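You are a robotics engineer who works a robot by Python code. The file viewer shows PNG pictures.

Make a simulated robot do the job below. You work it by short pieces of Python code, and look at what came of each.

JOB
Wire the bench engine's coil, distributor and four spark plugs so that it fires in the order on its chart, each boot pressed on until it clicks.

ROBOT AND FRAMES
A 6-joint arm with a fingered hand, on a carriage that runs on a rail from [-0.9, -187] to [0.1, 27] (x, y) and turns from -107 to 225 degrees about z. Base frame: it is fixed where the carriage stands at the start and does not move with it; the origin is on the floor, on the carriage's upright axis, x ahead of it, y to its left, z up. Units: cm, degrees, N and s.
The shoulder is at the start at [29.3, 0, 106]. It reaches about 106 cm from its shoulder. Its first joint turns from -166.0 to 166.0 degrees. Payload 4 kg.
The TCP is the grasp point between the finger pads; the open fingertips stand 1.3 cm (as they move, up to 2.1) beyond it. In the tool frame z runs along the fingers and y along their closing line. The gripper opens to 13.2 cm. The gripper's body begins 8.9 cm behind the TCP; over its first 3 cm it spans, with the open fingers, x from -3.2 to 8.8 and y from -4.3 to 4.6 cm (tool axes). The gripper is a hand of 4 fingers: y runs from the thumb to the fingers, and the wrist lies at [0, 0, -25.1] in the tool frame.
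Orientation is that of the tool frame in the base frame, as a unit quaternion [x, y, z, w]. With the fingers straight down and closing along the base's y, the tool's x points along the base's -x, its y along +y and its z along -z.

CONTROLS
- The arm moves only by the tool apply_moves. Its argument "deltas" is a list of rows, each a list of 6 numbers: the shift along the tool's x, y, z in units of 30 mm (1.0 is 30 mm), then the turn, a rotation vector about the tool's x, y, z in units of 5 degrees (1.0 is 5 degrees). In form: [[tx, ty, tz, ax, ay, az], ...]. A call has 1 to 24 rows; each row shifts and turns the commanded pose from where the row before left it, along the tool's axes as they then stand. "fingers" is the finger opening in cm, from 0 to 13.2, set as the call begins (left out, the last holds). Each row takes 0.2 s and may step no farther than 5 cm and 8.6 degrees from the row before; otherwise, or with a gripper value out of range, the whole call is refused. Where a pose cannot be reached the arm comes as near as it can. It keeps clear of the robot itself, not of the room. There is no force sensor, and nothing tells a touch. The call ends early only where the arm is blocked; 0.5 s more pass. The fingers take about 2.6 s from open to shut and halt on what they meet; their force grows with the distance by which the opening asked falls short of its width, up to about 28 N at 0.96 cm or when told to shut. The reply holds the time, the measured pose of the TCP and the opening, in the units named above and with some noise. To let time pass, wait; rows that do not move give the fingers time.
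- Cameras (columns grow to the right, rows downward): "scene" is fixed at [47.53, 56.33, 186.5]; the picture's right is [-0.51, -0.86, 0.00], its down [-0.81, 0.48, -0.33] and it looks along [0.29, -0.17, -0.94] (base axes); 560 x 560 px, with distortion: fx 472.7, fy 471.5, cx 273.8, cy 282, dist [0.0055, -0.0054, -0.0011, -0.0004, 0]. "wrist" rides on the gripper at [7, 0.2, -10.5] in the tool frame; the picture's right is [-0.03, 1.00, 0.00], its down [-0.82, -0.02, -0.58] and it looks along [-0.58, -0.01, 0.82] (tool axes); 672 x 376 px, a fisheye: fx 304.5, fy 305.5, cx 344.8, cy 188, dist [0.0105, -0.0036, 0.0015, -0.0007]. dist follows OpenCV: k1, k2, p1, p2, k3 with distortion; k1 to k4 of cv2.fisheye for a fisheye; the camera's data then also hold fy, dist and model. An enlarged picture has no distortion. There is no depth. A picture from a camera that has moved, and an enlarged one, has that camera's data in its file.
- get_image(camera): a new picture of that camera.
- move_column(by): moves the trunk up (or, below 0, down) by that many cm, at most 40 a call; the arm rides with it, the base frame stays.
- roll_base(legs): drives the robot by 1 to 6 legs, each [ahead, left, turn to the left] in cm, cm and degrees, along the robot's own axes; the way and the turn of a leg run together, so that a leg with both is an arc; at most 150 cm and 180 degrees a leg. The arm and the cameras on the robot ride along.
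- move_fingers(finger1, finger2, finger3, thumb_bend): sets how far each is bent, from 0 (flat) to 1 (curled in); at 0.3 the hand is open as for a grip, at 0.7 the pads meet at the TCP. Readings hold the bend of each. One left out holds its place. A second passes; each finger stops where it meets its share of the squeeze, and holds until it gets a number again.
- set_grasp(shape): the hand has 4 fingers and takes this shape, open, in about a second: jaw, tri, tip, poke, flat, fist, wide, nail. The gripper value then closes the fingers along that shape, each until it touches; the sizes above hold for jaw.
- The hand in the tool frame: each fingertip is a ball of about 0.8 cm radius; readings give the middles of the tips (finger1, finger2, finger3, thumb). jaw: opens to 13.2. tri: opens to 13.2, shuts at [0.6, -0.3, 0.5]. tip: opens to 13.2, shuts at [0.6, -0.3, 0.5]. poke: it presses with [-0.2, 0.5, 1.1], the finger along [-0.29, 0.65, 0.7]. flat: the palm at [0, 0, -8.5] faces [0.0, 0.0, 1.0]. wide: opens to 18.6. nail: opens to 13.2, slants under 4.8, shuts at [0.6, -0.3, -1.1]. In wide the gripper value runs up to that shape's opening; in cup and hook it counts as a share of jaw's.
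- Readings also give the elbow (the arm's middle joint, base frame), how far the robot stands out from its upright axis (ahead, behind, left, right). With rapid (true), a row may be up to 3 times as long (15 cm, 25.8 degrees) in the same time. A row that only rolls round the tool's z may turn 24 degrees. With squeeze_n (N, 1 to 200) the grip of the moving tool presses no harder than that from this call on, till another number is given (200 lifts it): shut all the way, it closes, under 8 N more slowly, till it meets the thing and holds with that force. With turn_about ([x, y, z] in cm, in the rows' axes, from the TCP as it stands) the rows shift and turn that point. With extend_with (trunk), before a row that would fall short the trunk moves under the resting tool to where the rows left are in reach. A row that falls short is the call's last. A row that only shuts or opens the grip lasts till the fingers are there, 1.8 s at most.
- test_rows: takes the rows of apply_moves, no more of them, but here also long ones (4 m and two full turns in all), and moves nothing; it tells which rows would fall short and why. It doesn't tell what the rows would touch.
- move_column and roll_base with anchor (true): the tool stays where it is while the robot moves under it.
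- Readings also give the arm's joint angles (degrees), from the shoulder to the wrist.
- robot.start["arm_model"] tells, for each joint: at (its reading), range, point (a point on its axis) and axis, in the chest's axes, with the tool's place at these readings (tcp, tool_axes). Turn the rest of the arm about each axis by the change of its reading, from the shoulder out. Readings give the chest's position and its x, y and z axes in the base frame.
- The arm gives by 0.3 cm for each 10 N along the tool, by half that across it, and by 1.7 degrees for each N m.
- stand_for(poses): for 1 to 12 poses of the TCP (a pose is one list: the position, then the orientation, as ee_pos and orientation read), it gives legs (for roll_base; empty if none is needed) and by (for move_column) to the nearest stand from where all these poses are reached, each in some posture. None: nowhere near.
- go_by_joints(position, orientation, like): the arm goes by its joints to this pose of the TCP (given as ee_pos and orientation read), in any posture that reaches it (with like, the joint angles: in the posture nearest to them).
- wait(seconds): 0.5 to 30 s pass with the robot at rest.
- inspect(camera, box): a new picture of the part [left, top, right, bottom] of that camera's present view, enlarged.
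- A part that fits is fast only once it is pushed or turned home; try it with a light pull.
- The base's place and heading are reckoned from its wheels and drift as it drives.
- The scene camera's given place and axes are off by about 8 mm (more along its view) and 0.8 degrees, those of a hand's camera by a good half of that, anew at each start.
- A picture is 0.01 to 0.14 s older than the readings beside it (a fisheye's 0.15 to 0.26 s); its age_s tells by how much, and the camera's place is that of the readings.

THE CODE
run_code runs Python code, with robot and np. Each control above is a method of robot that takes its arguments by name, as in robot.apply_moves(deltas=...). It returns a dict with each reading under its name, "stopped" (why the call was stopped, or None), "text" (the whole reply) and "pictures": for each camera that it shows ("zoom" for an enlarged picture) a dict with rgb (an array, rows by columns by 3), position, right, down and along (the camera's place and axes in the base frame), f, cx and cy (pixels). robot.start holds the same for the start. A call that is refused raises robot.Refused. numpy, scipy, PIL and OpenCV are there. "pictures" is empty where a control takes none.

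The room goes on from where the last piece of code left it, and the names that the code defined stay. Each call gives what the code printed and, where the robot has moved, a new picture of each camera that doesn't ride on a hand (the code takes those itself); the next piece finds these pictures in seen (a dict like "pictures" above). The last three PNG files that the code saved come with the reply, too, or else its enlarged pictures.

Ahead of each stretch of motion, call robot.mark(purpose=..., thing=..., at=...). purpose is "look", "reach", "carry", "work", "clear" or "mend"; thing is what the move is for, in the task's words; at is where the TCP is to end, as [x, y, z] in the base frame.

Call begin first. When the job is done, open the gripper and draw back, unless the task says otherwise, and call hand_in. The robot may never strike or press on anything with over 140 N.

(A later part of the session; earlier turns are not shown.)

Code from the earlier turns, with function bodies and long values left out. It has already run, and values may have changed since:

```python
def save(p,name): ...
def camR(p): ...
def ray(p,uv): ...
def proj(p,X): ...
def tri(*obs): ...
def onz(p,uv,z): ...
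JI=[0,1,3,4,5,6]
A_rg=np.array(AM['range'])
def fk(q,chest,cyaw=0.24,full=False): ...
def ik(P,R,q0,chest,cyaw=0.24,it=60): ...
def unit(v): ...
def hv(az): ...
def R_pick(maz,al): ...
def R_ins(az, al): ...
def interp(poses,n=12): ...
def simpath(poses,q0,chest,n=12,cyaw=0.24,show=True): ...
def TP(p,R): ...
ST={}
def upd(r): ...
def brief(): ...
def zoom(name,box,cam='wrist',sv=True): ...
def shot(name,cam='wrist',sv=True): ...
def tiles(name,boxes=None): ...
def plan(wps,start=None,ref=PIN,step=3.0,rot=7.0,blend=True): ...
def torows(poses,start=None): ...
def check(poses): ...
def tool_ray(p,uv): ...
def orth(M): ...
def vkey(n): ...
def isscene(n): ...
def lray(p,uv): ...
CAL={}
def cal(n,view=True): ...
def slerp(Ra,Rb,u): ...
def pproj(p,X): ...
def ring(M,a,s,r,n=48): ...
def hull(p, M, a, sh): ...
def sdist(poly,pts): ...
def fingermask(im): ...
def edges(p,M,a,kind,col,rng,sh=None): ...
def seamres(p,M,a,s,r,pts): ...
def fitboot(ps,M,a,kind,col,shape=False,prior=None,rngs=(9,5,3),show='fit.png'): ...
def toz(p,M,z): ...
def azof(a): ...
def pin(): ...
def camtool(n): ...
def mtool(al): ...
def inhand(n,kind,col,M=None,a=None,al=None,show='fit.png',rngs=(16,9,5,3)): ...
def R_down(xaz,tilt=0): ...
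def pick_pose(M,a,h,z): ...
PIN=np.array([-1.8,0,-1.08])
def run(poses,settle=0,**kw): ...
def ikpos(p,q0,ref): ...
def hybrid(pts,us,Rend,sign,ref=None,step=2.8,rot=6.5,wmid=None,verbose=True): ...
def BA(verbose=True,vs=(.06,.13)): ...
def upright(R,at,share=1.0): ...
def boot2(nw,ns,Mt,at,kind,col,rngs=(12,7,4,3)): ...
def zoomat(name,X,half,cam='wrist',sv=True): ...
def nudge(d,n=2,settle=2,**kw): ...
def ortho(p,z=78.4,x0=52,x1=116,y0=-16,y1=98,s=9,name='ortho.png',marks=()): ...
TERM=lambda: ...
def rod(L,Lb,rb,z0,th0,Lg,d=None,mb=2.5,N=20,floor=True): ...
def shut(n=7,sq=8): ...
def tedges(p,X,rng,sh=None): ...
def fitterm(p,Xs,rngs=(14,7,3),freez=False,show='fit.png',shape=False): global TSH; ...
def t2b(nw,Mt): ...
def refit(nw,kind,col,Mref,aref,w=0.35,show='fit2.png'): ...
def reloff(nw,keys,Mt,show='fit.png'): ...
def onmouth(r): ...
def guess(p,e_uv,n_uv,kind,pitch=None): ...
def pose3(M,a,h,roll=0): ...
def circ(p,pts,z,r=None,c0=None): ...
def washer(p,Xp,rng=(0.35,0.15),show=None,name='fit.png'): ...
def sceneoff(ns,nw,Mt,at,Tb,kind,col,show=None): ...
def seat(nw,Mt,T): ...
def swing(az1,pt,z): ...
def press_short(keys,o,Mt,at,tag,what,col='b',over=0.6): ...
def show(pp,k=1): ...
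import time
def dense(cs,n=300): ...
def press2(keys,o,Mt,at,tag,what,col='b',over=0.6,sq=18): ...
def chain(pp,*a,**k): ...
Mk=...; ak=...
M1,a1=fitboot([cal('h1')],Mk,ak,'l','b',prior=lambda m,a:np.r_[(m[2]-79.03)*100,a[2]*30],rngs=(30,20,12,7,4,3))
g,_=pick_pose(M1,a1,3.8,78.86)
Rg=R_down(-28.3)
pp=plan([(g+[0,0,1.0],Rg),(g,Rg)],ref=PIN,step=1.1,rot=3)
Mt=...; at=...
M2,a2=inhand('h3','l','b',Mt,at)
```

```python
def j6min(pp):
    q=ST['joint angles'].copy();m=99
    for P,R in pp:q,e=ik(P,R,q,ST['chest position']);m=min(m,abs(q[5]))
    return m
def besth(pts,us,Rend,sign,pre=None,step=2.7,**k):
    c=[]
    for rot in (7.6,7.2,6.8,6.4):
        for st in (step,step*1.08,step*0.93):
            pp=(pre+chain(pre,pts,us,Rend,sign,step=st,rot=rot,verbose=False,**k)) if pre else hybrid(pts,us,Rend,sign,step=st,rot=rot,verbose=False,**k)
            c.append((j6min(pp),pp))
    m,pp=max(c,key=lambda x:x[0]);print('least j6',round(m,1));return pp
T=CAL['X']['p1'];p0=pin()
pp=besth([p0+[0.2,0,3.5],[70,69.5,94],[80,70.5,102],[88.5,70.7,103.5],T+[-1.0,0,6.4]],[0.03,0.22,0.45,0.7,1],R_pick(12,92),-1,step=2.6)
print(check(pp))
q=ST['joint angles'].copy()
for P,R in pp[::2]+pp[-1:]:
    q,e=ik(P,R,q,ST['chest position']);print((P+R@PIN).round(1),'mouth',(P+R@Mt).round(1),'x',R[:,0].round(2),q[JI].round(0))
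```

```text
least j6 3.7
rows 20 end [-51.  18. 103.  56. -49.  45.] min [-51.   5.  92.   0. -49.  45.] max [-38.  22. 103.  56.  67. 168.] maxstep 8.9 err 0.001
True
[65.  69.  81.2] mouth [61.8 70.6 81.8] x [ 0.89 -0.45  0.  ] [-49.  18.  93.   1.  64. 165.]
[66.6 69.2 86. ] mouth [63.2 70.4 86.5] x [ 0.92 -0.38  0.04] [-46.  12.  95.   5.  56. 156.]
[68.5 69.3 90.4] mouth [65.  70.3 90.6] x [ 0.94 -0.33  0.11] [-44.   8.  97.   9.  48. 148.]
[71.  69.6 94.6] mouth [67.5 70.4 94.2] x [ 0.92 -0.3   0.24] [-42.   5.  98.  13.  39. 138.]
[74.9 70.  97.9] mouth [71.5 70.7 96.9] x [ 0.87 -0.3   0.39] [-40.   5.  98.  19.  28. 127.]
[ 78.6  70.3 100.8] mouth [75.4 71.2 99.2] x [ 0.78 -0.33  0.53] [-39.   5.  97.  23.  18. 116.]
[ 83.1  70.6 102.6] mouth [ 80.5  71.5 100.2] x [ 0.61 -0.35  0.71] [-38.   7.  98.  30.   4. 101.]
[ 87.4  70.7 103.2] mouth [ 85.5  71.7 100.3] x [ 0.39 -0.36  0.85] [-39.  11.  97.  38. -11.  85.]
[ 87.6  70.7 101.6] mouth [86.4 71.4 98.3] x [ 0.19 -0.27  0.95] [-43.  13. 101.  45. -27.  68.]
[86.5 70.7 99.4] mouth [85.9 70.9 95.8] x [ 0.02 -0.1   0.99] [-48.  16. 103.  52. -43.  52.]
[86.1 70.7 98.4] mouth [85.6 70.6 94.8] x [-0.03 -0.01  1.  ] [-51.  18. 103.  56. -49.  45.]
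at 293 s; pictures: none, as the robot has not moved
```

```python
robot.mark(purpose='carry',thing="long boot of the lead from the white tower to spark plug 1",at=list(map(float,pp[-1][0])))
r=run(pp,settle=2)
zoom('p1a',[240,160,430,350],sv=False)
M1,a1=inhand('p1a','l','b',Mt,at);print('shift',M1-Mt);Mt,at=M1,a1
Tw=washer(cal('p1a'),T,show=True,name='fit2.png')
print('mouth',t2b('p1a',Mt),'axis',ST['R']@at,'tip-mouth',Tw-t2b('p1a',Mt))
shot('w')
```

```text
rows 20 end [-51.  18. 103.  56. -49.  45.] min [-51.   5.  92.   0. -49.  45.] max [-38.  22. 103.  56.  67. 168.] maxstep 8.9 err 0.001
pos err [-0.14 -0.12 -0.25] rot err [-0.23  0.18  0.18]
t 297.6 tcp [86.92 70.81 99.96] pinch [85.92 70.59 98.13] q [-50.7  17.8 103.1  55.7 -49.3  44.7] bend [0.75 0.72 0.71 0.59] w 0.86
 tips [[1.78, 0.88, -1.09], [-1.82, 1.37, -1.19], [-1.81, -1.49, -1.23], [1.87, -1.15, -1.11]]
fit rms 0.37 n [(124, 24)]
M [-5.48 -0.06 -1.72] alpha -176.0 yaw 1.8 mouth beyond pinch 3.71 off (towards camera) -0.38
shift [-0.08 -0.03 -0.04]
washer [87.14 70.73 87.35] n 50
mouth [85.46 70.62 94.4 ] axis [-0.03 -0.04 -1.  ] tip-mouth [ 1.68  0.11 -2.4 ]
at 298 s; pictures: scene, fit.png, fit2.png, w.png
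```

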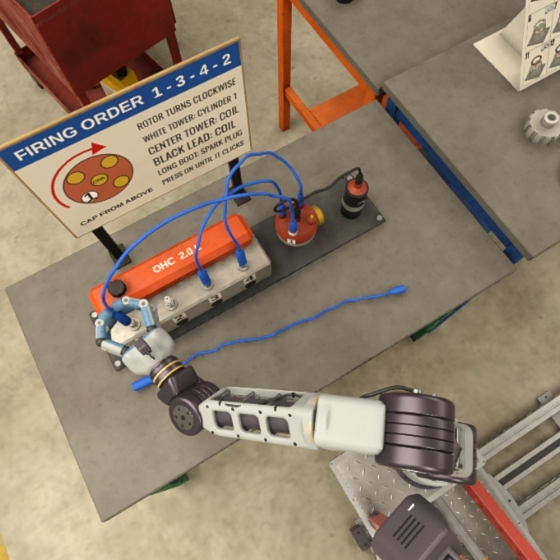

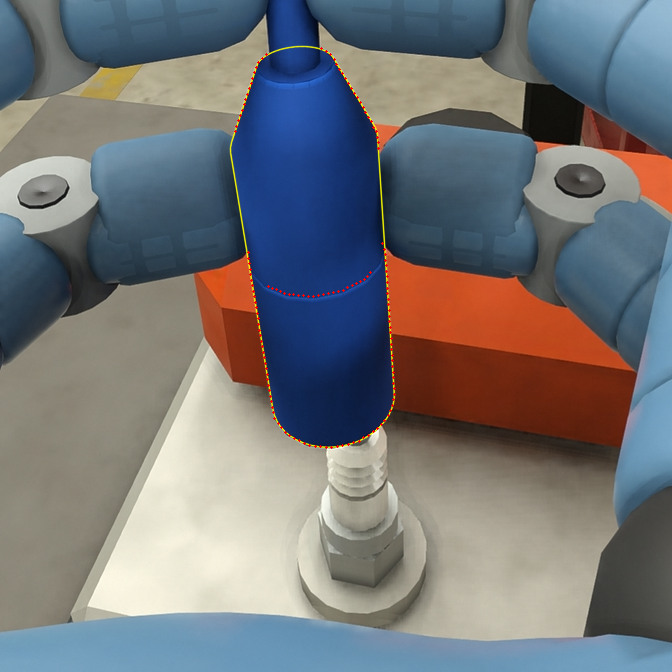

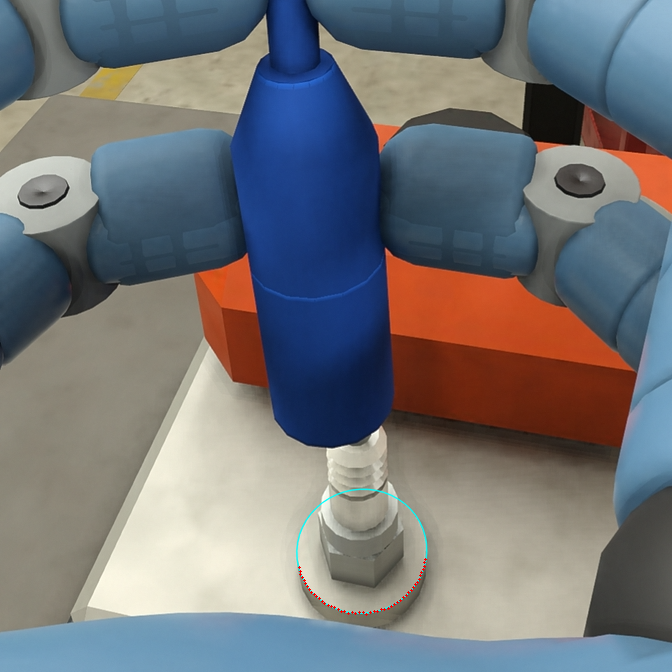

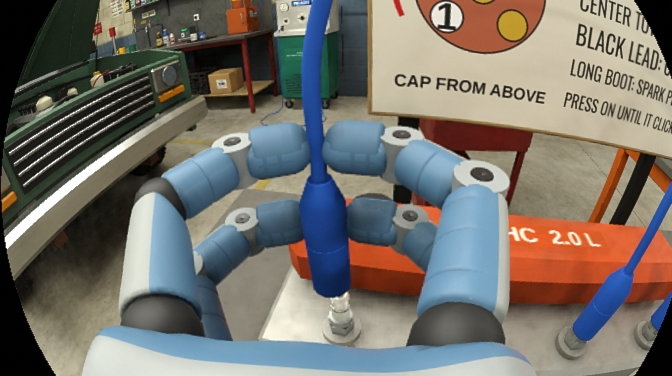

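```python
o=Tw-t2b('p1a',Mt)
Rn=upright(ST['R'],at)
M0=ST['P']+ST['R']@Mt
pp=plan([(M0+[o[0]-0.12,o[1],o[2]+0.55],Rn)],ref=Mt,step=1.0,rot=3)
run(pp,settle=2)
zoom('p1b',[240,160,430,350],sv=False)
Mt,at=inhand('p1b','l','b',Mt,at,show=None)
Tw=washer(cal('p1b'),T,show=True,name='fit2.png')
print('mouth',t2b('p1b',Mt),'axis',ST['R']@at,'tip-mouth',Tw-t2b('p1b',Mt))
zoomat('p1s',T+[0,0,1],28,'scene',sv=False)
try:
    Ts=washer(cal('p1s'),T,show=None)
    o2=sceneoff('p1s','p1b',Mt,at,Ts,'l','b',show='fit.png')
except Exception as e:print(e)
```

```text
rows 3 end [-49.  20. 104.  50. -52.  52.] min [-51.  18. 103.  50. -52.  45.] max [-49.  20. 104.  56. -49.  52.] maxstep 2.7 err 0.0
pos err [0.04 0.15 0.14] rot err [-0.12  0.    0.03]
t 299.4 tcp [88.36 70.84 98.3 ] pinch [87.42 70.69 96.43] q [-49.4  20.5 103.6  50.5 -51.9  51.8] bend [0.75 0.72 0.71 0.59] w 0.86
 tips [[1.78, 0.88, -1.09], [-1.82, 1.37, -1.19], [-1.81, -1.49, -1.23], [1.87, -1.15, -1.11]]
fit rms 0.35 n [(122, 24)]
M [-5.48 -0.06 -1.72] alpha -176.0 yaw 1.8 mouth beyond pinch 3.71 off (towards camera) -0.38
washer [86.95 70.67 87.35] n 10
mouth [86.95 70.67 92.53] axis [-0. -0. -1.] tip-mouth [-0.   -0.   -0.53]
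washer [87.09 70.78 87.35] n 50
fit rms 0.6 n [(87, 0)]
scene: tip - mouth [-0.09  0.04 -0.53]
at 299 s; pictures: scene, fit2.png, fit.png
```

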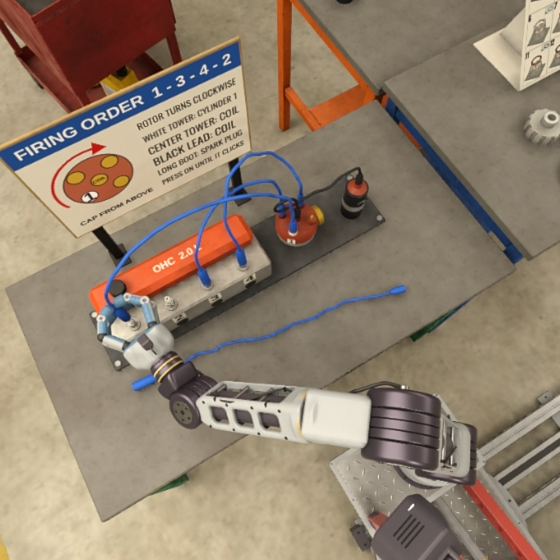

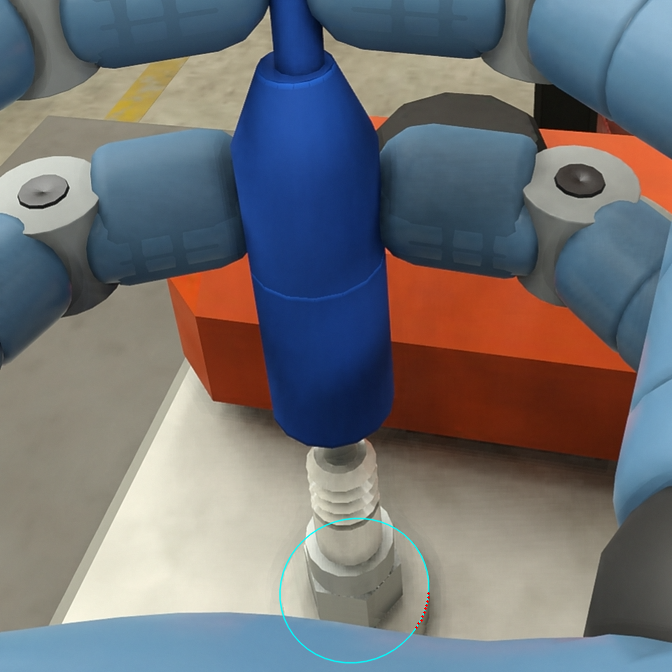

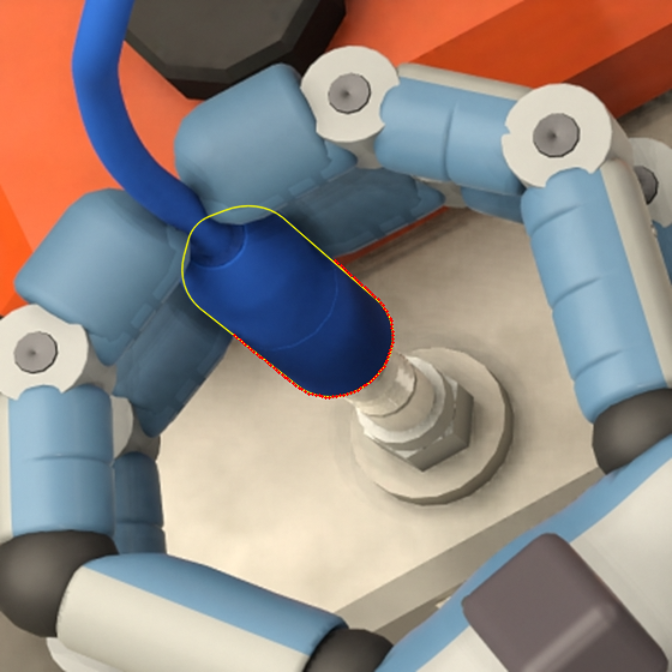

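```python
robot.mark(purpose='work',thing='press the long boot onto spark plug 1',at=list(map(float,ST['P']+[0,0,-3.6])))
Rt=ST['R'].T
rows=[list(map(float,Rt@np.array(d)/3))+[0.,0.,0.] for d in ([-0.02,0.03,-0.3],[0,0,-0.45],[0,0,-0.55],[0,0,-0.6],[0,0,-0.6])]
upd(robot.apply_moves(deltas=rows+[[0.]*6]*2));brief()
zoom('p1c',[240,160,430,350],sv=False)
M1,a1=inhand('p1c','l','b',Mt,at,show='fit2.png')
mz=t2b('p1c',M1)[2];print('shift',M1-Mt,'mouth',t2b('p1c',M1));seat('p1c',M1,T)
if np.linalg.norm(M1-Mt)<0.3 and mz<90.8:
    upd(robot.apply_moves(deltas=[[0]*6],fingers=0.0,squeeze_n=13))
    nudge([0,0,-(mz-89.05)-0.65],n=4,settle=2)
    zoom('p1d',[240,160,430,350],sv=False)
    M2,a2=inhand('p1d','l','b',M1,a1)
    print('shift',M2-M1,'mouth',t2b('p1d',M2));seat('p1d',M2,T)
```

```text
t 300.9 tcp [88.37 70.63 96.07] pinch [87.43 70.49 94.2 ] q [-49.4  21.9 105.1  48.8 -53.9  54.8] bend [0.75 0.72 0.71 0.59] w 0.86
 tips [[1.78, 0.88, -1.09], [-1.82, 1.37, -1.19], [-1.81, -1.49, -1.23], [1.87, -1.15, -1.11]]
fit rms 0.35 n [(123, 24)]
M [-5.42 -0.08 -1.83] alpha -175.1 yaw 1.7 mouth beyond pinch 3.66 off (towards camera) -0.43
shift [ 0.06 -0.02 -0.1 ] mouth [86.85 70.71 90.54]
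washer [87.07 70.79 87.35] n 50
mouth height on the plug axis 90.27
moved [-0.13  0.04 -1.57]
t 302.6 tcp [88.24 70.67 94.49] pinch [87.3  70.54 92.62] q [-49.3  23.2 106.1  47.5 -55.6  57. ] bend [0.75 0.72 0.72 0.59] w 0.78
 tips [[1.74, 0.64, -1.15], [-1.85, 1.3, -1.12], [-1.8, -1.53, -1.11], [1.92, -1.11, -1.11]]
fit rms 0.32 n [(118, 24)]
M [-5.23 -0.09 -1.88] alpha -175.0 yaw 1.7 mouth beyond pinch 3.48 off (towards camera) -0.49
shift [ 0.19 -0.01 -0.05] mouth [86.88 70.74 89.07]
washer [87.01 70.78 87.35] n 50
mouth height on the plug axis 88.92
at 303 s; pictures: scene, fit2.png, fit.png
```

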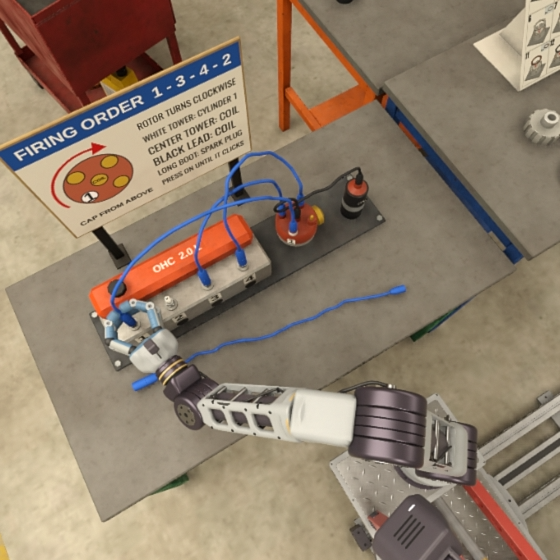

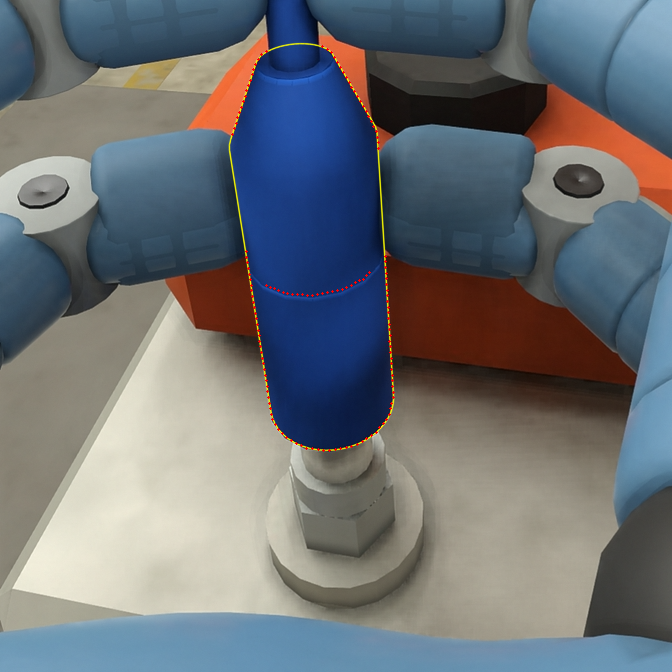

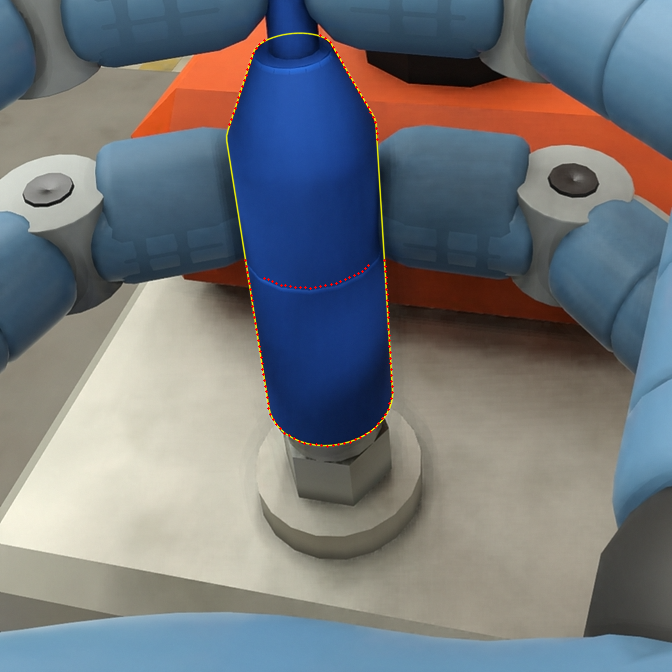

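```python
robot.mark(purpose='work',thing='light pull on the boot of spark plug 1',at=list(map(float,ST['P']+[0,0,0.6])))
nudge([0,0,1.3],n=4,fingers=0.0,squeeze_n=4)
zoom('p1e',[240,160,430,350],sv=False)
M3,a3=inhand('p1e','l','b',M2,a2,show='fit2.png')
print('shift',M3-M2,'mouth',t2b('p1e',M3));seat('p1e',M3,T)
zoomat('bs',np.array([65.7,14.5,78.8]),22,'scene',sv=False)
Mk,ak=fitboot([cal('bs')],np.array([65.4,12.4,78.85]),unit([-0.15,-1,0]),'s','b',prior=lambda m,a:np.r_[(m[2]-78.85)*100,a[2]*100],rngs=(20,12,7,4,3));print(Mk,ak)
shot('s','scene',sv=False);ortho(cal('s'),marks=TERM())
```

```text
moved [0.19 0.07 0.29]
t 303.9 tcp [88.43 70.74 94.78] pinch [87.48 70.59 92.91] q [-49.3  22.7 105.9  47.9 -54.9  56.2] bend [0.75 0.72 0.71 0.58] w 0.84
 tips [[1.81, 0.83, -1.08], [-1.83, 1.29, -1.14], [-1.75, -1.66, -1.13], [1.95, -1.14, -1.07]]
fit rms 0.3 n [(122, 24)]
M [-5.42 -0.11 -1.82] alpha -175.6 yaw 1.5 mouth beyond pinch 3.66 off (towards camera) -0.46
shift [-0.19 -0.02  0.06] mouth [86.86 70.68 89.24]
washer [87.09 70.76 87.35] n 50
mouth height on the plug axis 88.96
fit rms 0.69 n [(155, 27)]
[65.   12.63 78.85] [-0.26 -0.97  0.02]
at 304 s; pictures: scene, fit2.png, fit.png, ortho.png
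```

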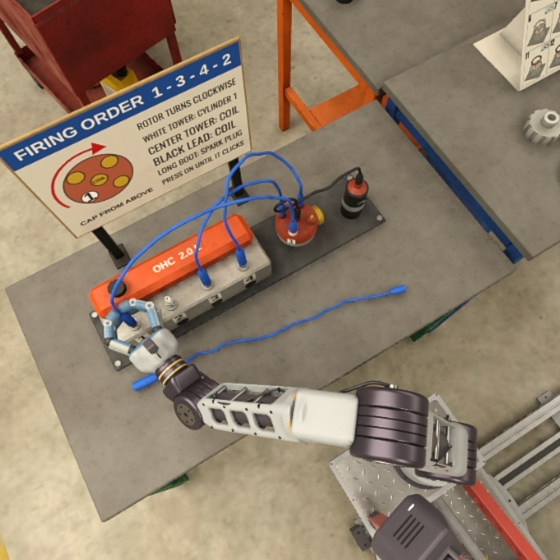

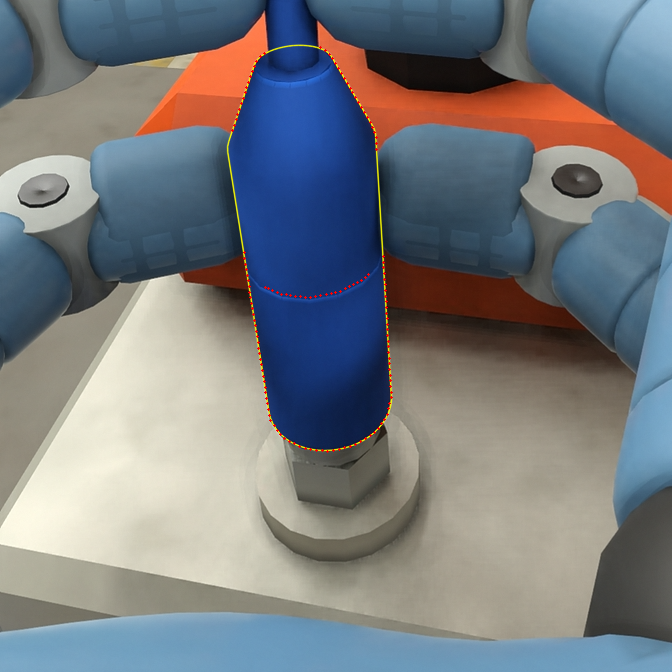

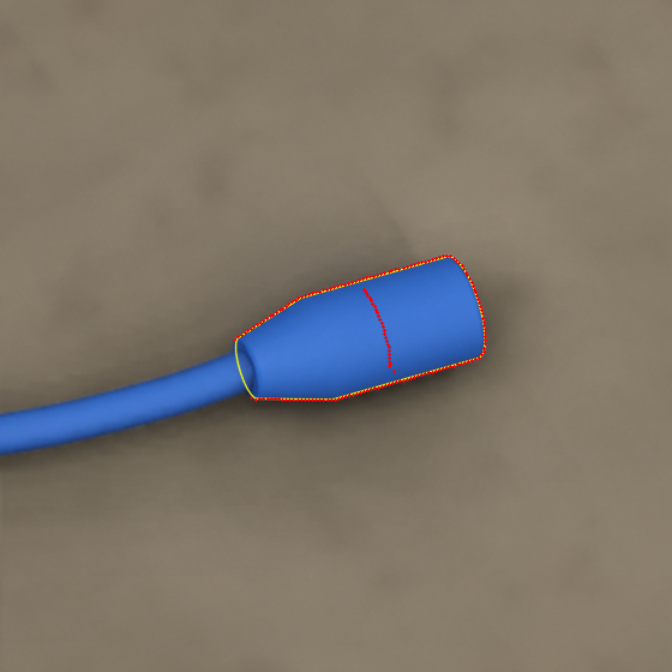

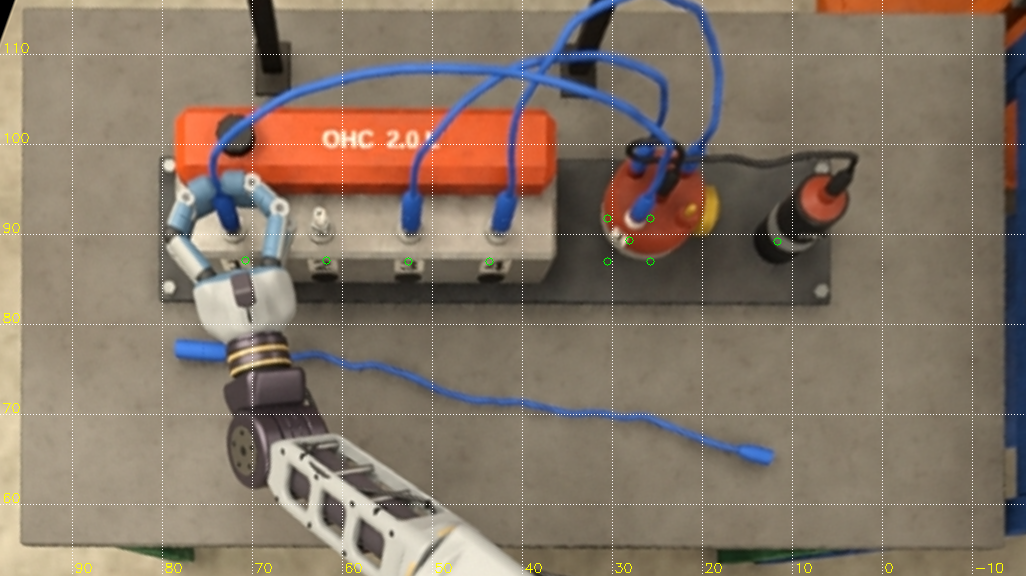

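```python
print(A_rg)
g,Rg=pick_pose(Mk,ak,2.42,78.8);print(g,azof(Rg[:,0]))
p0=pin();z_=ST['R'][:,2]
pre=plan([(p0-z_*2.4+[0,0,0.9],ST['R']),(p0-z_*6.5+[0,-0.5,2.8],R_pick(12,88))],ref=PIN,step=2.2,rot=5)
pp=besth([[77,59,96.5],[71,36,93],[66.5,19,87],g+[0,0,3.0]],[0.2,0.6,0.9,1],Rg,+1,pre=pre,step=3.7)
print(check(pp));show(pp,2)
```

```text
[[-164.  164.]
 [ -84.  118.]
 [   0.    0.]
 [   2.  147.]
 [-164.  164.]
 [-115.  115.]
 [-172.  172.]]
[65.63 14.96 78.8 ] 75.00055334087456
least j6 3.5
rows 21 end [ 15.  -4. 119.  -0.  64.   0.] min [-54. -25. 106.  -0. -55.   0.] max [ 15.  23. 134.  59.  64.  56.] maxstep 8.7 err 0.001
True
[85.9 70.2 93.4] [62.3 65.1 93.7] [-50.  21. 108.  49. -55.  55.]
[82.7 69.3 94.6] [59.2 64.2 96.3] [-53.  16. 111.  55. -53.  50.]
[79.8 65.7 95.7] [57.  59.2 99.5] [-51.   7. 117.  55. -44.  43.]
[77.  58.5 96.2] [ 55.5  49.7 102.5] [-43.  -5. 126.  47. -27.  36.]
[74.8 50.7 95.2] [ 54.4  41.8 104.3] [-33. -14. 131.  39. -11.  30.]
[72.8 42.8 94. ] [ 53.4  35.2 106.1] [-21. -21. 134.  31.   4.  24.]
[70.8 35.3 92.6] [ 52.9  30.2 107.9] [-10. -24. 133.  23.  20.  18.]
[69.  28.6 90.4] [ 54.1  26.3 109.1] [ -1. -24. 131.  16.  33.  13.]
[67.4 22.5 88.2] [ 56.7  22.7 109.8] [  7. -20. 127.  10.  46.   8.]
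[66.3 17.8 85.2] [ 61.2  19.3 108.7] [ 12. -12. 123.   4.  56.   4.]
[65.6 15.  81.8] [ 66.1  16.7 105.8] [ 15.  -4. 119.  -0.  64.   0.]
at 304 s; pictures: none, as the robot has not moved
```

```python
robot.mark(purpose='clear',thing='let go of the boot on spark plug 1',at=list(map(float,pre[-1][0])))
upd(robot.apply_moves(deltas=[[0.]*6]*3,fingers=2.9,squeeze_n=8));brief()
p0=pin();z_=ST['R'][:,2]
pre=plan([(p0-z_*2.4+[0,0,0.7],ST['R']),(p0-z_*6.5+[0,-0.5,2.6],R_pick(12,88))],ref=PIN,step=2.2,rot=5)
pp=besth([[77,59,96.5],[71,36,93],[66.5,19,87],g+[0,0,3.0]],[0.2,0.6,0.9,1],Rg,+1,pre=pre,step=3.7)
robot.mark(purpose='reach',thing="short boot of the last blue lead",at=list(map(float,pp[-1][0])))
r=run(pp,settle=2)
if np.linalg.norm(ST['P']-pp[-1][0])<1:
    zoom('h1',[250,100,420,270],sv=False)
    M1,a1=fitboot([cal('h1')],Mk,ak,'s','b',prior=lambda m,a:np.r_[(m[2]-78.85)*100,a[2]*30],rngs=(20,12,7,4,3));print(M1,a1)
else:print(r['text'])
```

```text
t 305.5 tcp [88.33 70.64 94.95] pinch [87.39 70.49 93.08] q [-49.3  22.7 105.8  48.  -54.7  56. ] bend [0.66 0.66 0.66 0.5 ] w 2.82
 tips [[1.79, 2.36, -0.9], [-1.83, 2.28, -1.12], [-1.73, -2.32, -1.1], [1.88, -2.32, -1.05]]
least j6 3.5
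rows 21 end [ 15.  -4. 119.  -0.  64.   0.] min [-54. -24. 106.  -0. -56.   0.] max [ 15.  23. 134.  59.  64.  56.] maxstep 8.7 err 0.001
pos err [ 8.42 29.94 14.49] rot err [ 37.08 -54.51 -16.49]
t 308.5 tcp [74.51 46.64 95.21] pinch [73.44 45.11 94.26] q [-24.8 -18.8 133.2  36.1  -0.1  22.5] bend [0.66 0.66 0.66 0.5 ] w 2.82
 tips [[1.79, 2.36, -0.9], [-1.83, 2.28, -1.12], [-1.73, -2.32, -1.1], [1.88, -2.32, -1.05]]
t: 308.5
ee_pos: [74.51, 46.64, 95.21]
orientation: [0.74, 0.397, 0.541, 0.031]
width: 2.82
shape: nail
bend: [0.66, 0.66, 0.66, 0.5]
fingertips: [[1.79, 2.36, -0.9], [-1.83, 2.28, -1.12], [-1.73, -2.32, -1.1], [1.88, -2.32, -1.05]]
joint angles: [-24.8, -18.8, 0.0, 133.2, 36.1, -0.1, 22.5]
elbow: [21.08, 21.94, 117.1]
out of reach, approached as far as the arm can: row 11 (row 11: the arm can't take that pose from this posture; short by 2.0 cm and 3.0 degrees)
joints allow a turn about the tool's z of: [270.0, -360.0]
trunk travel left (down, up): [-7.5, 55.3]
robot x, y, heading: [0.17, 25.68, 0.3]
stands out: [76.9, 30.0, 26.6, 235.9]
chest position: [30.25, 26.0, 75.93]
chest axes: [[1.0, 0.0042, 0.0], [-0.0042, 1.0, 0.0], [0.0, 0.0, 1.0]]
at 309 s; pictures: scene
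```

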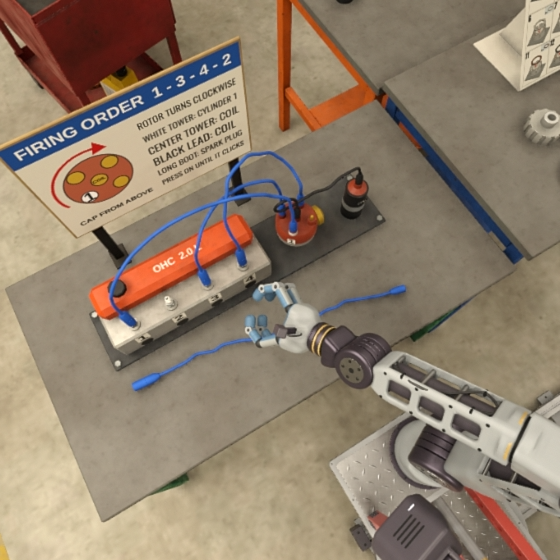

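```python
pp=hybrid([[71,36,92.8],[66.5,19,87],g+[0,0,3.0]],[0.3,0.82,1],Rg,+1,step=3.7,rot=7.4,verbose=False)
t=robot.test_rows(deltas=torows(pp));print(t['text'][:500] if isinstance(t,dict) else t)
r=run(pp,settle=2)
if np.linalg.norm(ST['P']-pp[-1][0])<1:
    zoom('h1',[250,100,420,270],sv=False)
    M1,a1=fitboot([cal('h1')],Mk,ak,'s','b',prior=lambda m,a:np.r_[(m[2]-78.85)*100,a[2]*30],rngs=(20,12,7,4,3));print(M1,a1)
else:print(r['text'])
```

```text
every row is in reach
fingertips at the last pose, as now bent (base frame): [[68.6, 17.7, 81.6], [67.7, 14.2, 81.7], [63.3, 15.4, 81.7], [64.2, 19.0, 81.6]]
rows 11 end [ 15.  -4. 119.  -0.  64.   0.] min [-25. -24. 119.  -0.  -0.   0.] max [ 15.  -4. 133.  36.  64.  32.] maxstep 16.2 err 0.001
pos err [ 0.02 -0.17  0.07] rot err [-0.11 -0.23 -0.11]
t 311.4 tcp [66.11 16.53 80.79] pinch [65.64 14.79 81.87] q [ 14.9  -3.7 119.2  -0.1  64.2   0.4] bend [0.66 0.66 0.66 0.5 ] w 2.82
 tips [[1.79, 2.36, -0.9], [-1.83, 2.28, -1.12], [-1.73, -2.32, -1.1], [1.88, -2.32, -1.05]]
fit rms 0.68 n [(155, 24)]
[64.74 12.44 78.77] [-0.26 -0.97  0.  ]
at 311 s; pictures: scene, fit.png
```

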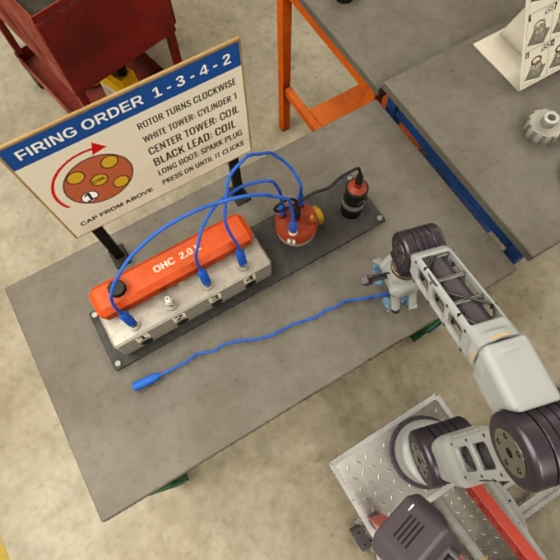

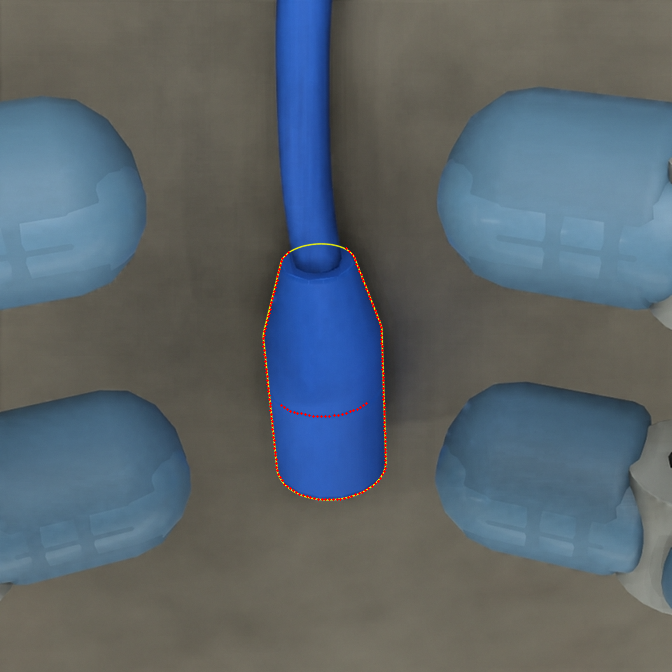

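```python
g,Rg=pick_pose(M1,a1,2.42,78.72);print(g)
pp=plan([(g+[0,0,1.0],Rg),(g,Rg)],ref=PIN,step=1.0,rot=3)
run(pp,settle=2)
print('pinch z',pin()[2])
if pin()[2]<78.9:
    shut(6)
    zoom('h2',[250,160,420,330],sv=False)
    Mt,at=inhand('h2','s','b',ST['R'].T@(M1-ST['P']),ST['R'].T@a1)
    zoom('kz',[250,100,420,330])
```

```text
[65.36 14.78 78.72]
rows 4 end [ 15.  -2. 123.  -0.  59.  -0.] min [ 15.  -4. 119.  -0.  59.  -0.] max [ 15.  -2. 123.  -0.  64.   0.] maxstep 1.3 err 0.0
pos err [ 0.03 -0.02  0.09] rot err [ 0.25  0.05 -0.15]
t 313.1 tcp [65.85 16.5  77.73] pinch [65.39 14.76 78.8 ] q [ 15.1  -2.1 122.5   0.1  59.7   0.1] bend [0.66 0.66 0.66 0.51] w 2.96
 tips [[1.77, 2.24, -1.13], [-1.83, 2.28, -1.12], [-1.73, -2.32, -1.1], [1.92, -2.3, -1.16]]
pinch z 78.80274767813471
t 314.8 tcp [65.85 16.52 77.77] pinch [65.39 14.77 78.84] q [ 15.1  -2.1 122.5   0.3  59.7   0. ] bend [0.74 0.71 0.71 0.6 ] w 0.84
 tips [[1.8, 0.92, -0.94], [-1.78, 1.69, -1.04], [-1.91, -1.47, -1.11], [1.94, -0.97, -1.05]]
fit rms 0.44 n [(127, 23)]
M [-4.17 -0.02 -1.16] alpha -178.6 yaw 1.1 mouth beyond pinch 2.37 off (towards camera) -0.02
at 315 s; pictures: scene, fit.png, kz.png
```

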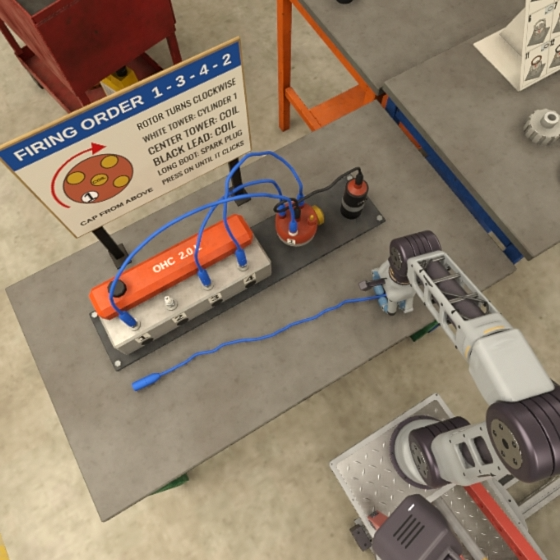

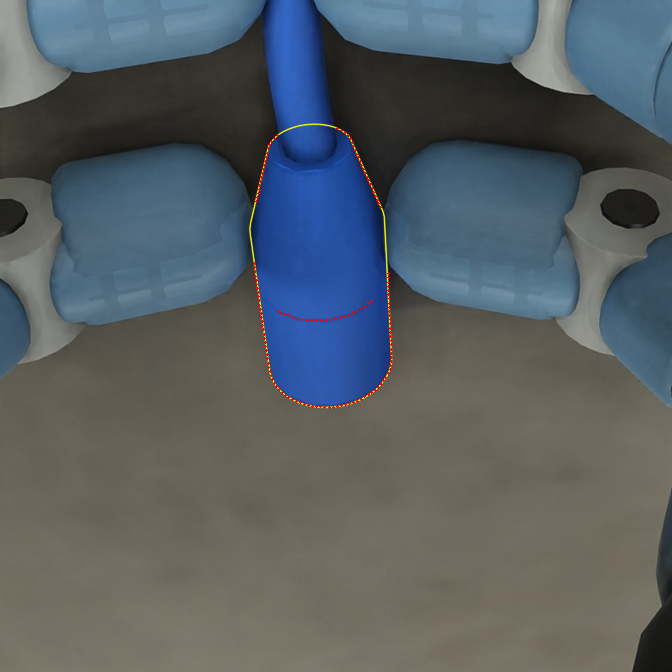

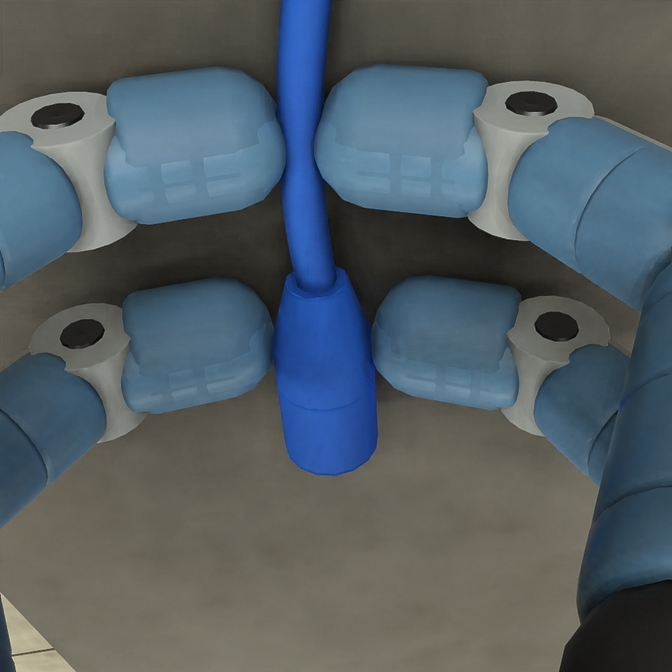

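```python
T=CAL['X']['t2'];p0=pin()
wps=[(p0+[0,0.1,3],ST['R']),([65.8,15.3,89],R_pick(70,20)),([66.5,16,95.5],R_pick(62,48)),([69.5,17.5,99],R_pick(50,72)),([77.5,21,99],R_pick(34,86)),(T-1.4*hv(25)+[0,0,4.9],R_pick(25,92))]
pp=plan(wps,ref=PIN,step=2.7,rot=6.8);print(check(pp));show(pp,2)
print(robot.test_rows(deltas=torows(pp)[:24])['text'][:300])
```

```text
rows 19 end [ 18.  -1. 129. 124.  56. -49.] min [ 15.  -7. 109.   0.  56. -49.] max [ 46.  -1. 129. 124.  89.   0.] maxstep 8.8 err 0.001
True
[65.4 14.9 81.5] [ 65.8  16.  105.5] [ 16.  -4. 120.   2.  64.  -1.]
[65.6 15.1 86.3] [ 64.5  11.8 110.2] [ 23.  -5. 114.  13.  73.  -9.]
[65.9 15.4 90.3] [ 62.6   7.3 112.8] [ 30.  -5. 110.  26.  80. -14.]
[66.3 15.8 93.4] [ 60.3   3.5 113.2] [ 37.  -5. 109.  38.  86. -18.]
[67.  16.2 96. ] [ 58.1   0.9 112.3] [ 42.  -5. 111.  50.  89. -20.]
[68.5 17.  97.8] [ 56.2   0.2 110. ] [ 45.  -6. 115.  63.  89. -21.]
[71.1 18.2 99. ] [ 55.6   1.7 107. ] [ 44.  -7. 120.  76.  84. -23.]
[76.  20.4 99. ] [ 57.1   6.2 103.6] [ 37.  -7. 127.  92.  72. -29.]
[80.9 22.7 98.6] [ 60.2  10.6 101. ] [ 27.  -5. 129. 108.  63. -38.]
[85.6 25.1 97.9] [63.8 15.  98.9] [ 18.  -1. 129. 124.  56. -49.]
every row is in reach
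fingertips at the last pose, as now bent (base frame): [[85.7, 24.5, 101.1], [85.9, 23.9, 97.5], [84.8, 26.6, 97.5], [84.8, 26.3, 101.2]]
at 315 s; pictures: scene
```

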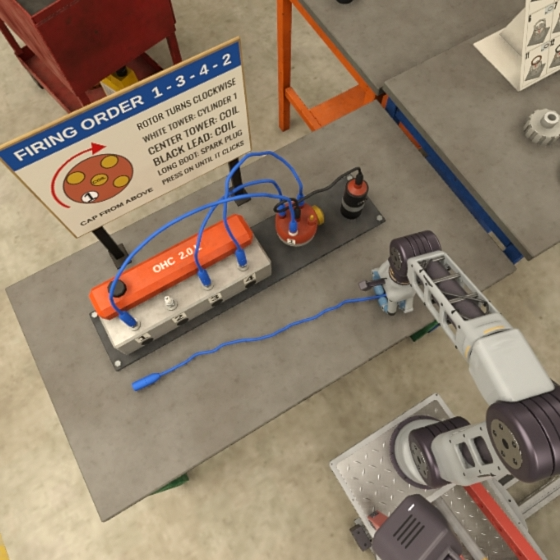

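```python
robot.mark(purpose='carry',thing="short boot to the last free tower (cylinder 2)",at=list(map(float,pp[-1][0])))
r=run(pp,settle=2)
zoom('c1',[250,160,420,330],sv=False)
M1,a1=inhand('c1','s','b',Mt,at,show='fit2.png');print('shift',M1-Mt,'mouth',t2b('c1',M1),'axis',ST['R']@a1);Mt,at=M1,a1
o=reloff('c1',['t2'],Mt)
shot('w')
```

```text
rows 19 end [ 18.  -1. 129. 124.  56. -49.] min [ 15.  -7. 109.   0.  56. -49.] max [ 46.  -1. 129. 124.  89.   0.] maxstep 8.8 err 0.001
pos err [-0.16  0.17 -0.42] rot err [-0.13  0.06 -0.01]
t 319.3 tcp [86.38 25.73 99.33] pinch [85.46 25.3  97.5 ] q [ 18.2  -1.3 129.3 124.9  56.3 -49.8] bend [0.75 0.72 0.72 0.59] w 0.77
 tips [[1.77, 0.77, -1.12], [-1.88, 1.35, -1.16], [-1.84, -1.42, -1.2], [1.92, -1.03, -1.22]]
fit rms 0.73 n [(112, 25)]
M [-4.28 -0.04 -1.2 ] alpha -176.9 yaw 1.0 mouth beyond pinch 2.48 off (towards camera) 0.02
shift [-0.11 -0.01 -0.04] mouth [85.28 25.47 94.97] axis [-0.01 -0.03 -1.  ]
terminal shift [-0.14  0.26  0.  ] n [39] rms 0.33
tip - mouth [ 1.47  0.51 -1.95]
at 320 s; pictures: scene, fit2.png, fit.png, w.png
```

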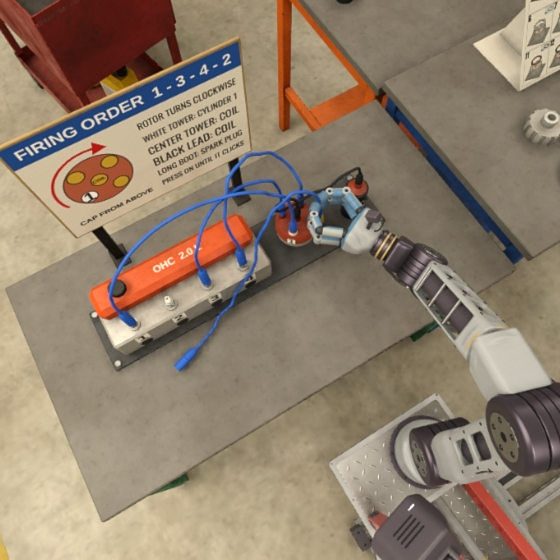

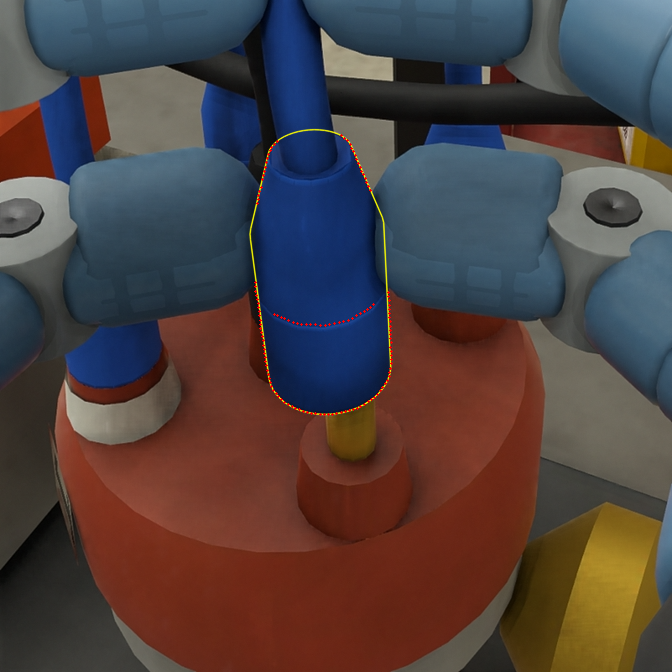

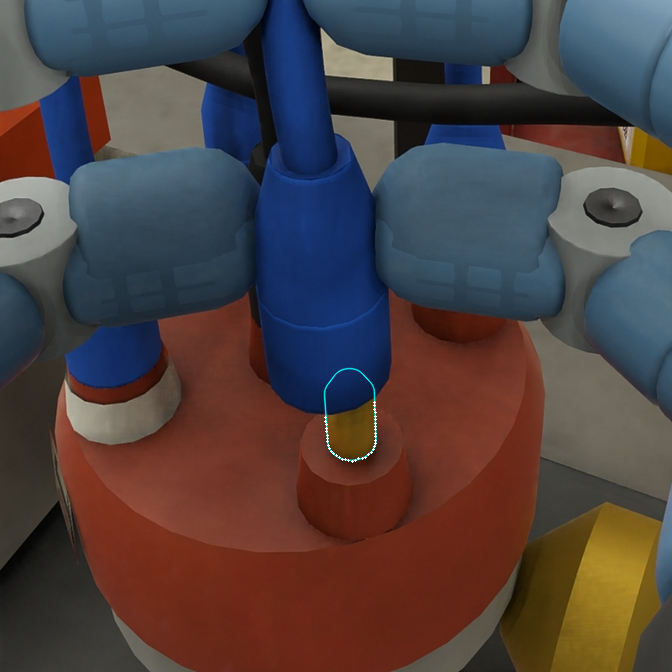

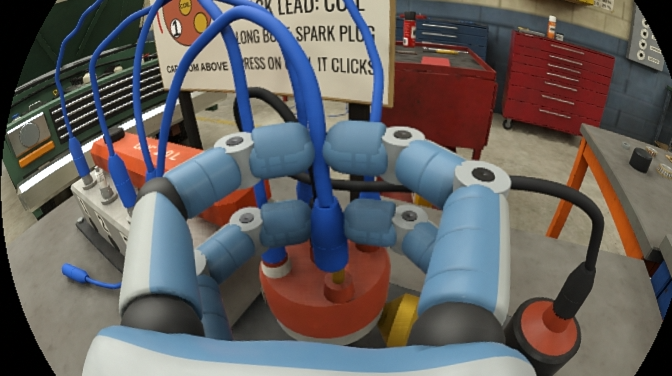

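```python
Rn=upright(ST['R'],at)
M0=ST['P']+ST['R']@Mt
pp=plan([(M0+[o[0]-0.03,o[1],o[2]+0.55],Rn)],ref=Mt,step=0.8,rot=2.5)
run(pp,settle=2)
zoom('c2',[250,160,420,330],sv=False)
M1,a1=inhand('c2','s','b',Mt,at,show=None);print('shift',M1-Mt,'axis',ST['R']@a1);Mt,at=M1,a1
o=reloff('c2',['t2'],Mt)
zoomat('cs',np.array([87,26,95.]),22,'scene',sv=False)
try:o2=sceneoff('cs','c2',Mt,at,T,'s','b',show='fit2.png')
except Exception as e:print(e)
```

```text
rows 3 end [ 17.   2. 129. 129.  58. -53.] min [ 17.  -1. 129. 125.  56. -53.] max [ 18.   2. 129. 129.  58. -50.] maxstep 1.3 err 0.0
pos err [0.04 0.18 0.1 ] rot err [-0.24 -0.15  0.27]
t 320.9 tcp [87.81 26.31 98.05] pinch [86.91 25.91 96.19] q [ 16.9   1.7 129.1 128.4  58.2 -52.9] bend [0.75 0.72 0.72 0.59] w 0.77
 tips [[1.77, 0.77, -1.12], [-1.88, 1.35, -1.16], [-1.84, -1.42, -1.2], [1.92, -1.03, -1.22]]
fit rms 0.75 n [(115, 25)]
M [-4.29 -0.04 -1.19] alpha -176.8 yaw 1.0 mouth beyond pinch 2.49 off (towards camera) 0.03
shift [-0.01 -0.    0.01] axis [ 0. -0. -1.]
terminal shift [ 0.06  0.13 -0.  ] n [47] rms 0.38
tip - mouth [ 0.   -0.01 -0.56]
fit rms 1.25 n [(40, 0)]
scene: tip - mouth [ 0.13 -0.15 -0.56]
at 321 s; pictures: scene, fit.png, fit2.png
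```

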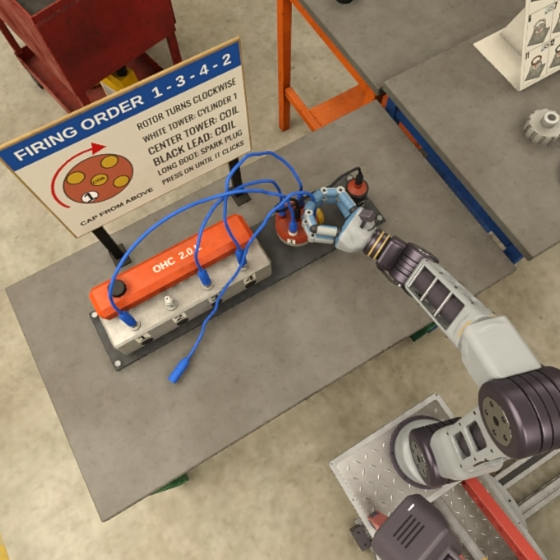

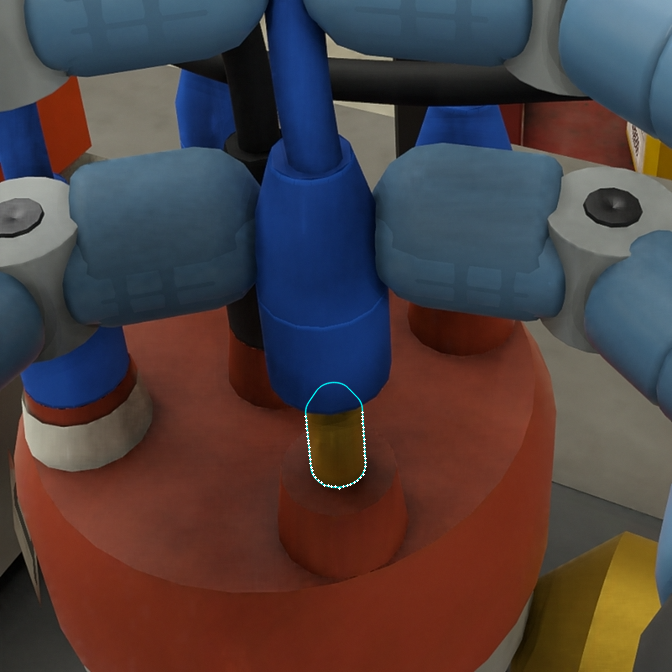

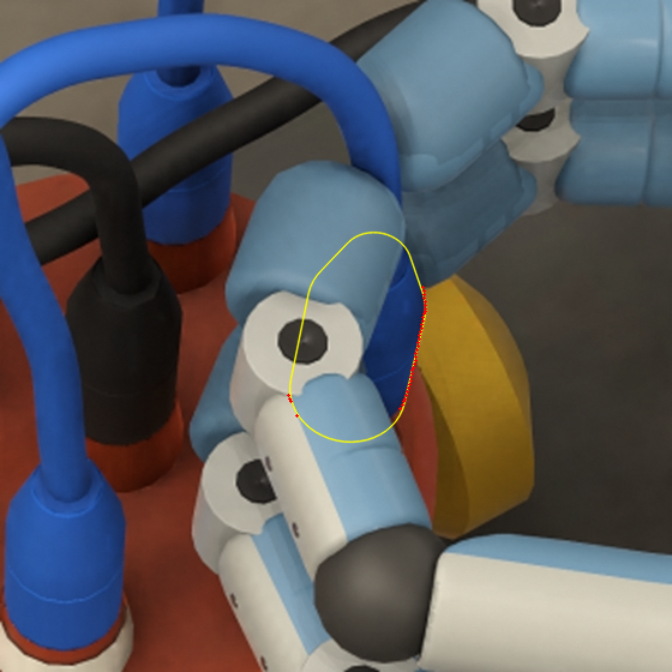

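```python
o[:2]=[0.0,-0.03]
M2,a2=press2(['t2'],o,Mt,at,'c3',"the short boot onto the tower of cylinder 2",col='b',sq=16)
```

```text
fit rms 0.69 n [(109, 25)]
M [-4.22 -0.04 -1.26] alpha -175.5 yaw 1.1 mouth beyond pinch 2.43 off (towards camera) 0.00
shift in hand [ 0.07  0.   -0.07]
terminal shift [-0.33  0.13 -0.  ] n [19] rms 0.48
tip - mouth [-0.02 -0.02  0.61]
moved [ 0.04 -0.15 -0.74]
t 324.3 tcp [87.76 26.14 95.95] pinch [86.87 25.75 94.09] q [ 16.9   3.9 130.8 130.2  60.8 -56.3] bend [0.75 0.73 0.73 0.59] w 0.65
 tips [[1.79, 0.71, -1.13], [-1.8, 1.31, -1.19], [-1.83, -1.28, -1.23], [1.92, -1.03, -1.22]]
fit rms 0.59 n [(100, 25)]
M [-4.13 -0.04 -1.26] alpha -175.9 yaw 1.2 mouth beyond pinch 2.34 off (towards camera) -0.02
shift in hand [ 0.16  0.   -0.07] mouth [86.76 25.88 91.57]
at 324 s; pictures: scene, fit2.png
```

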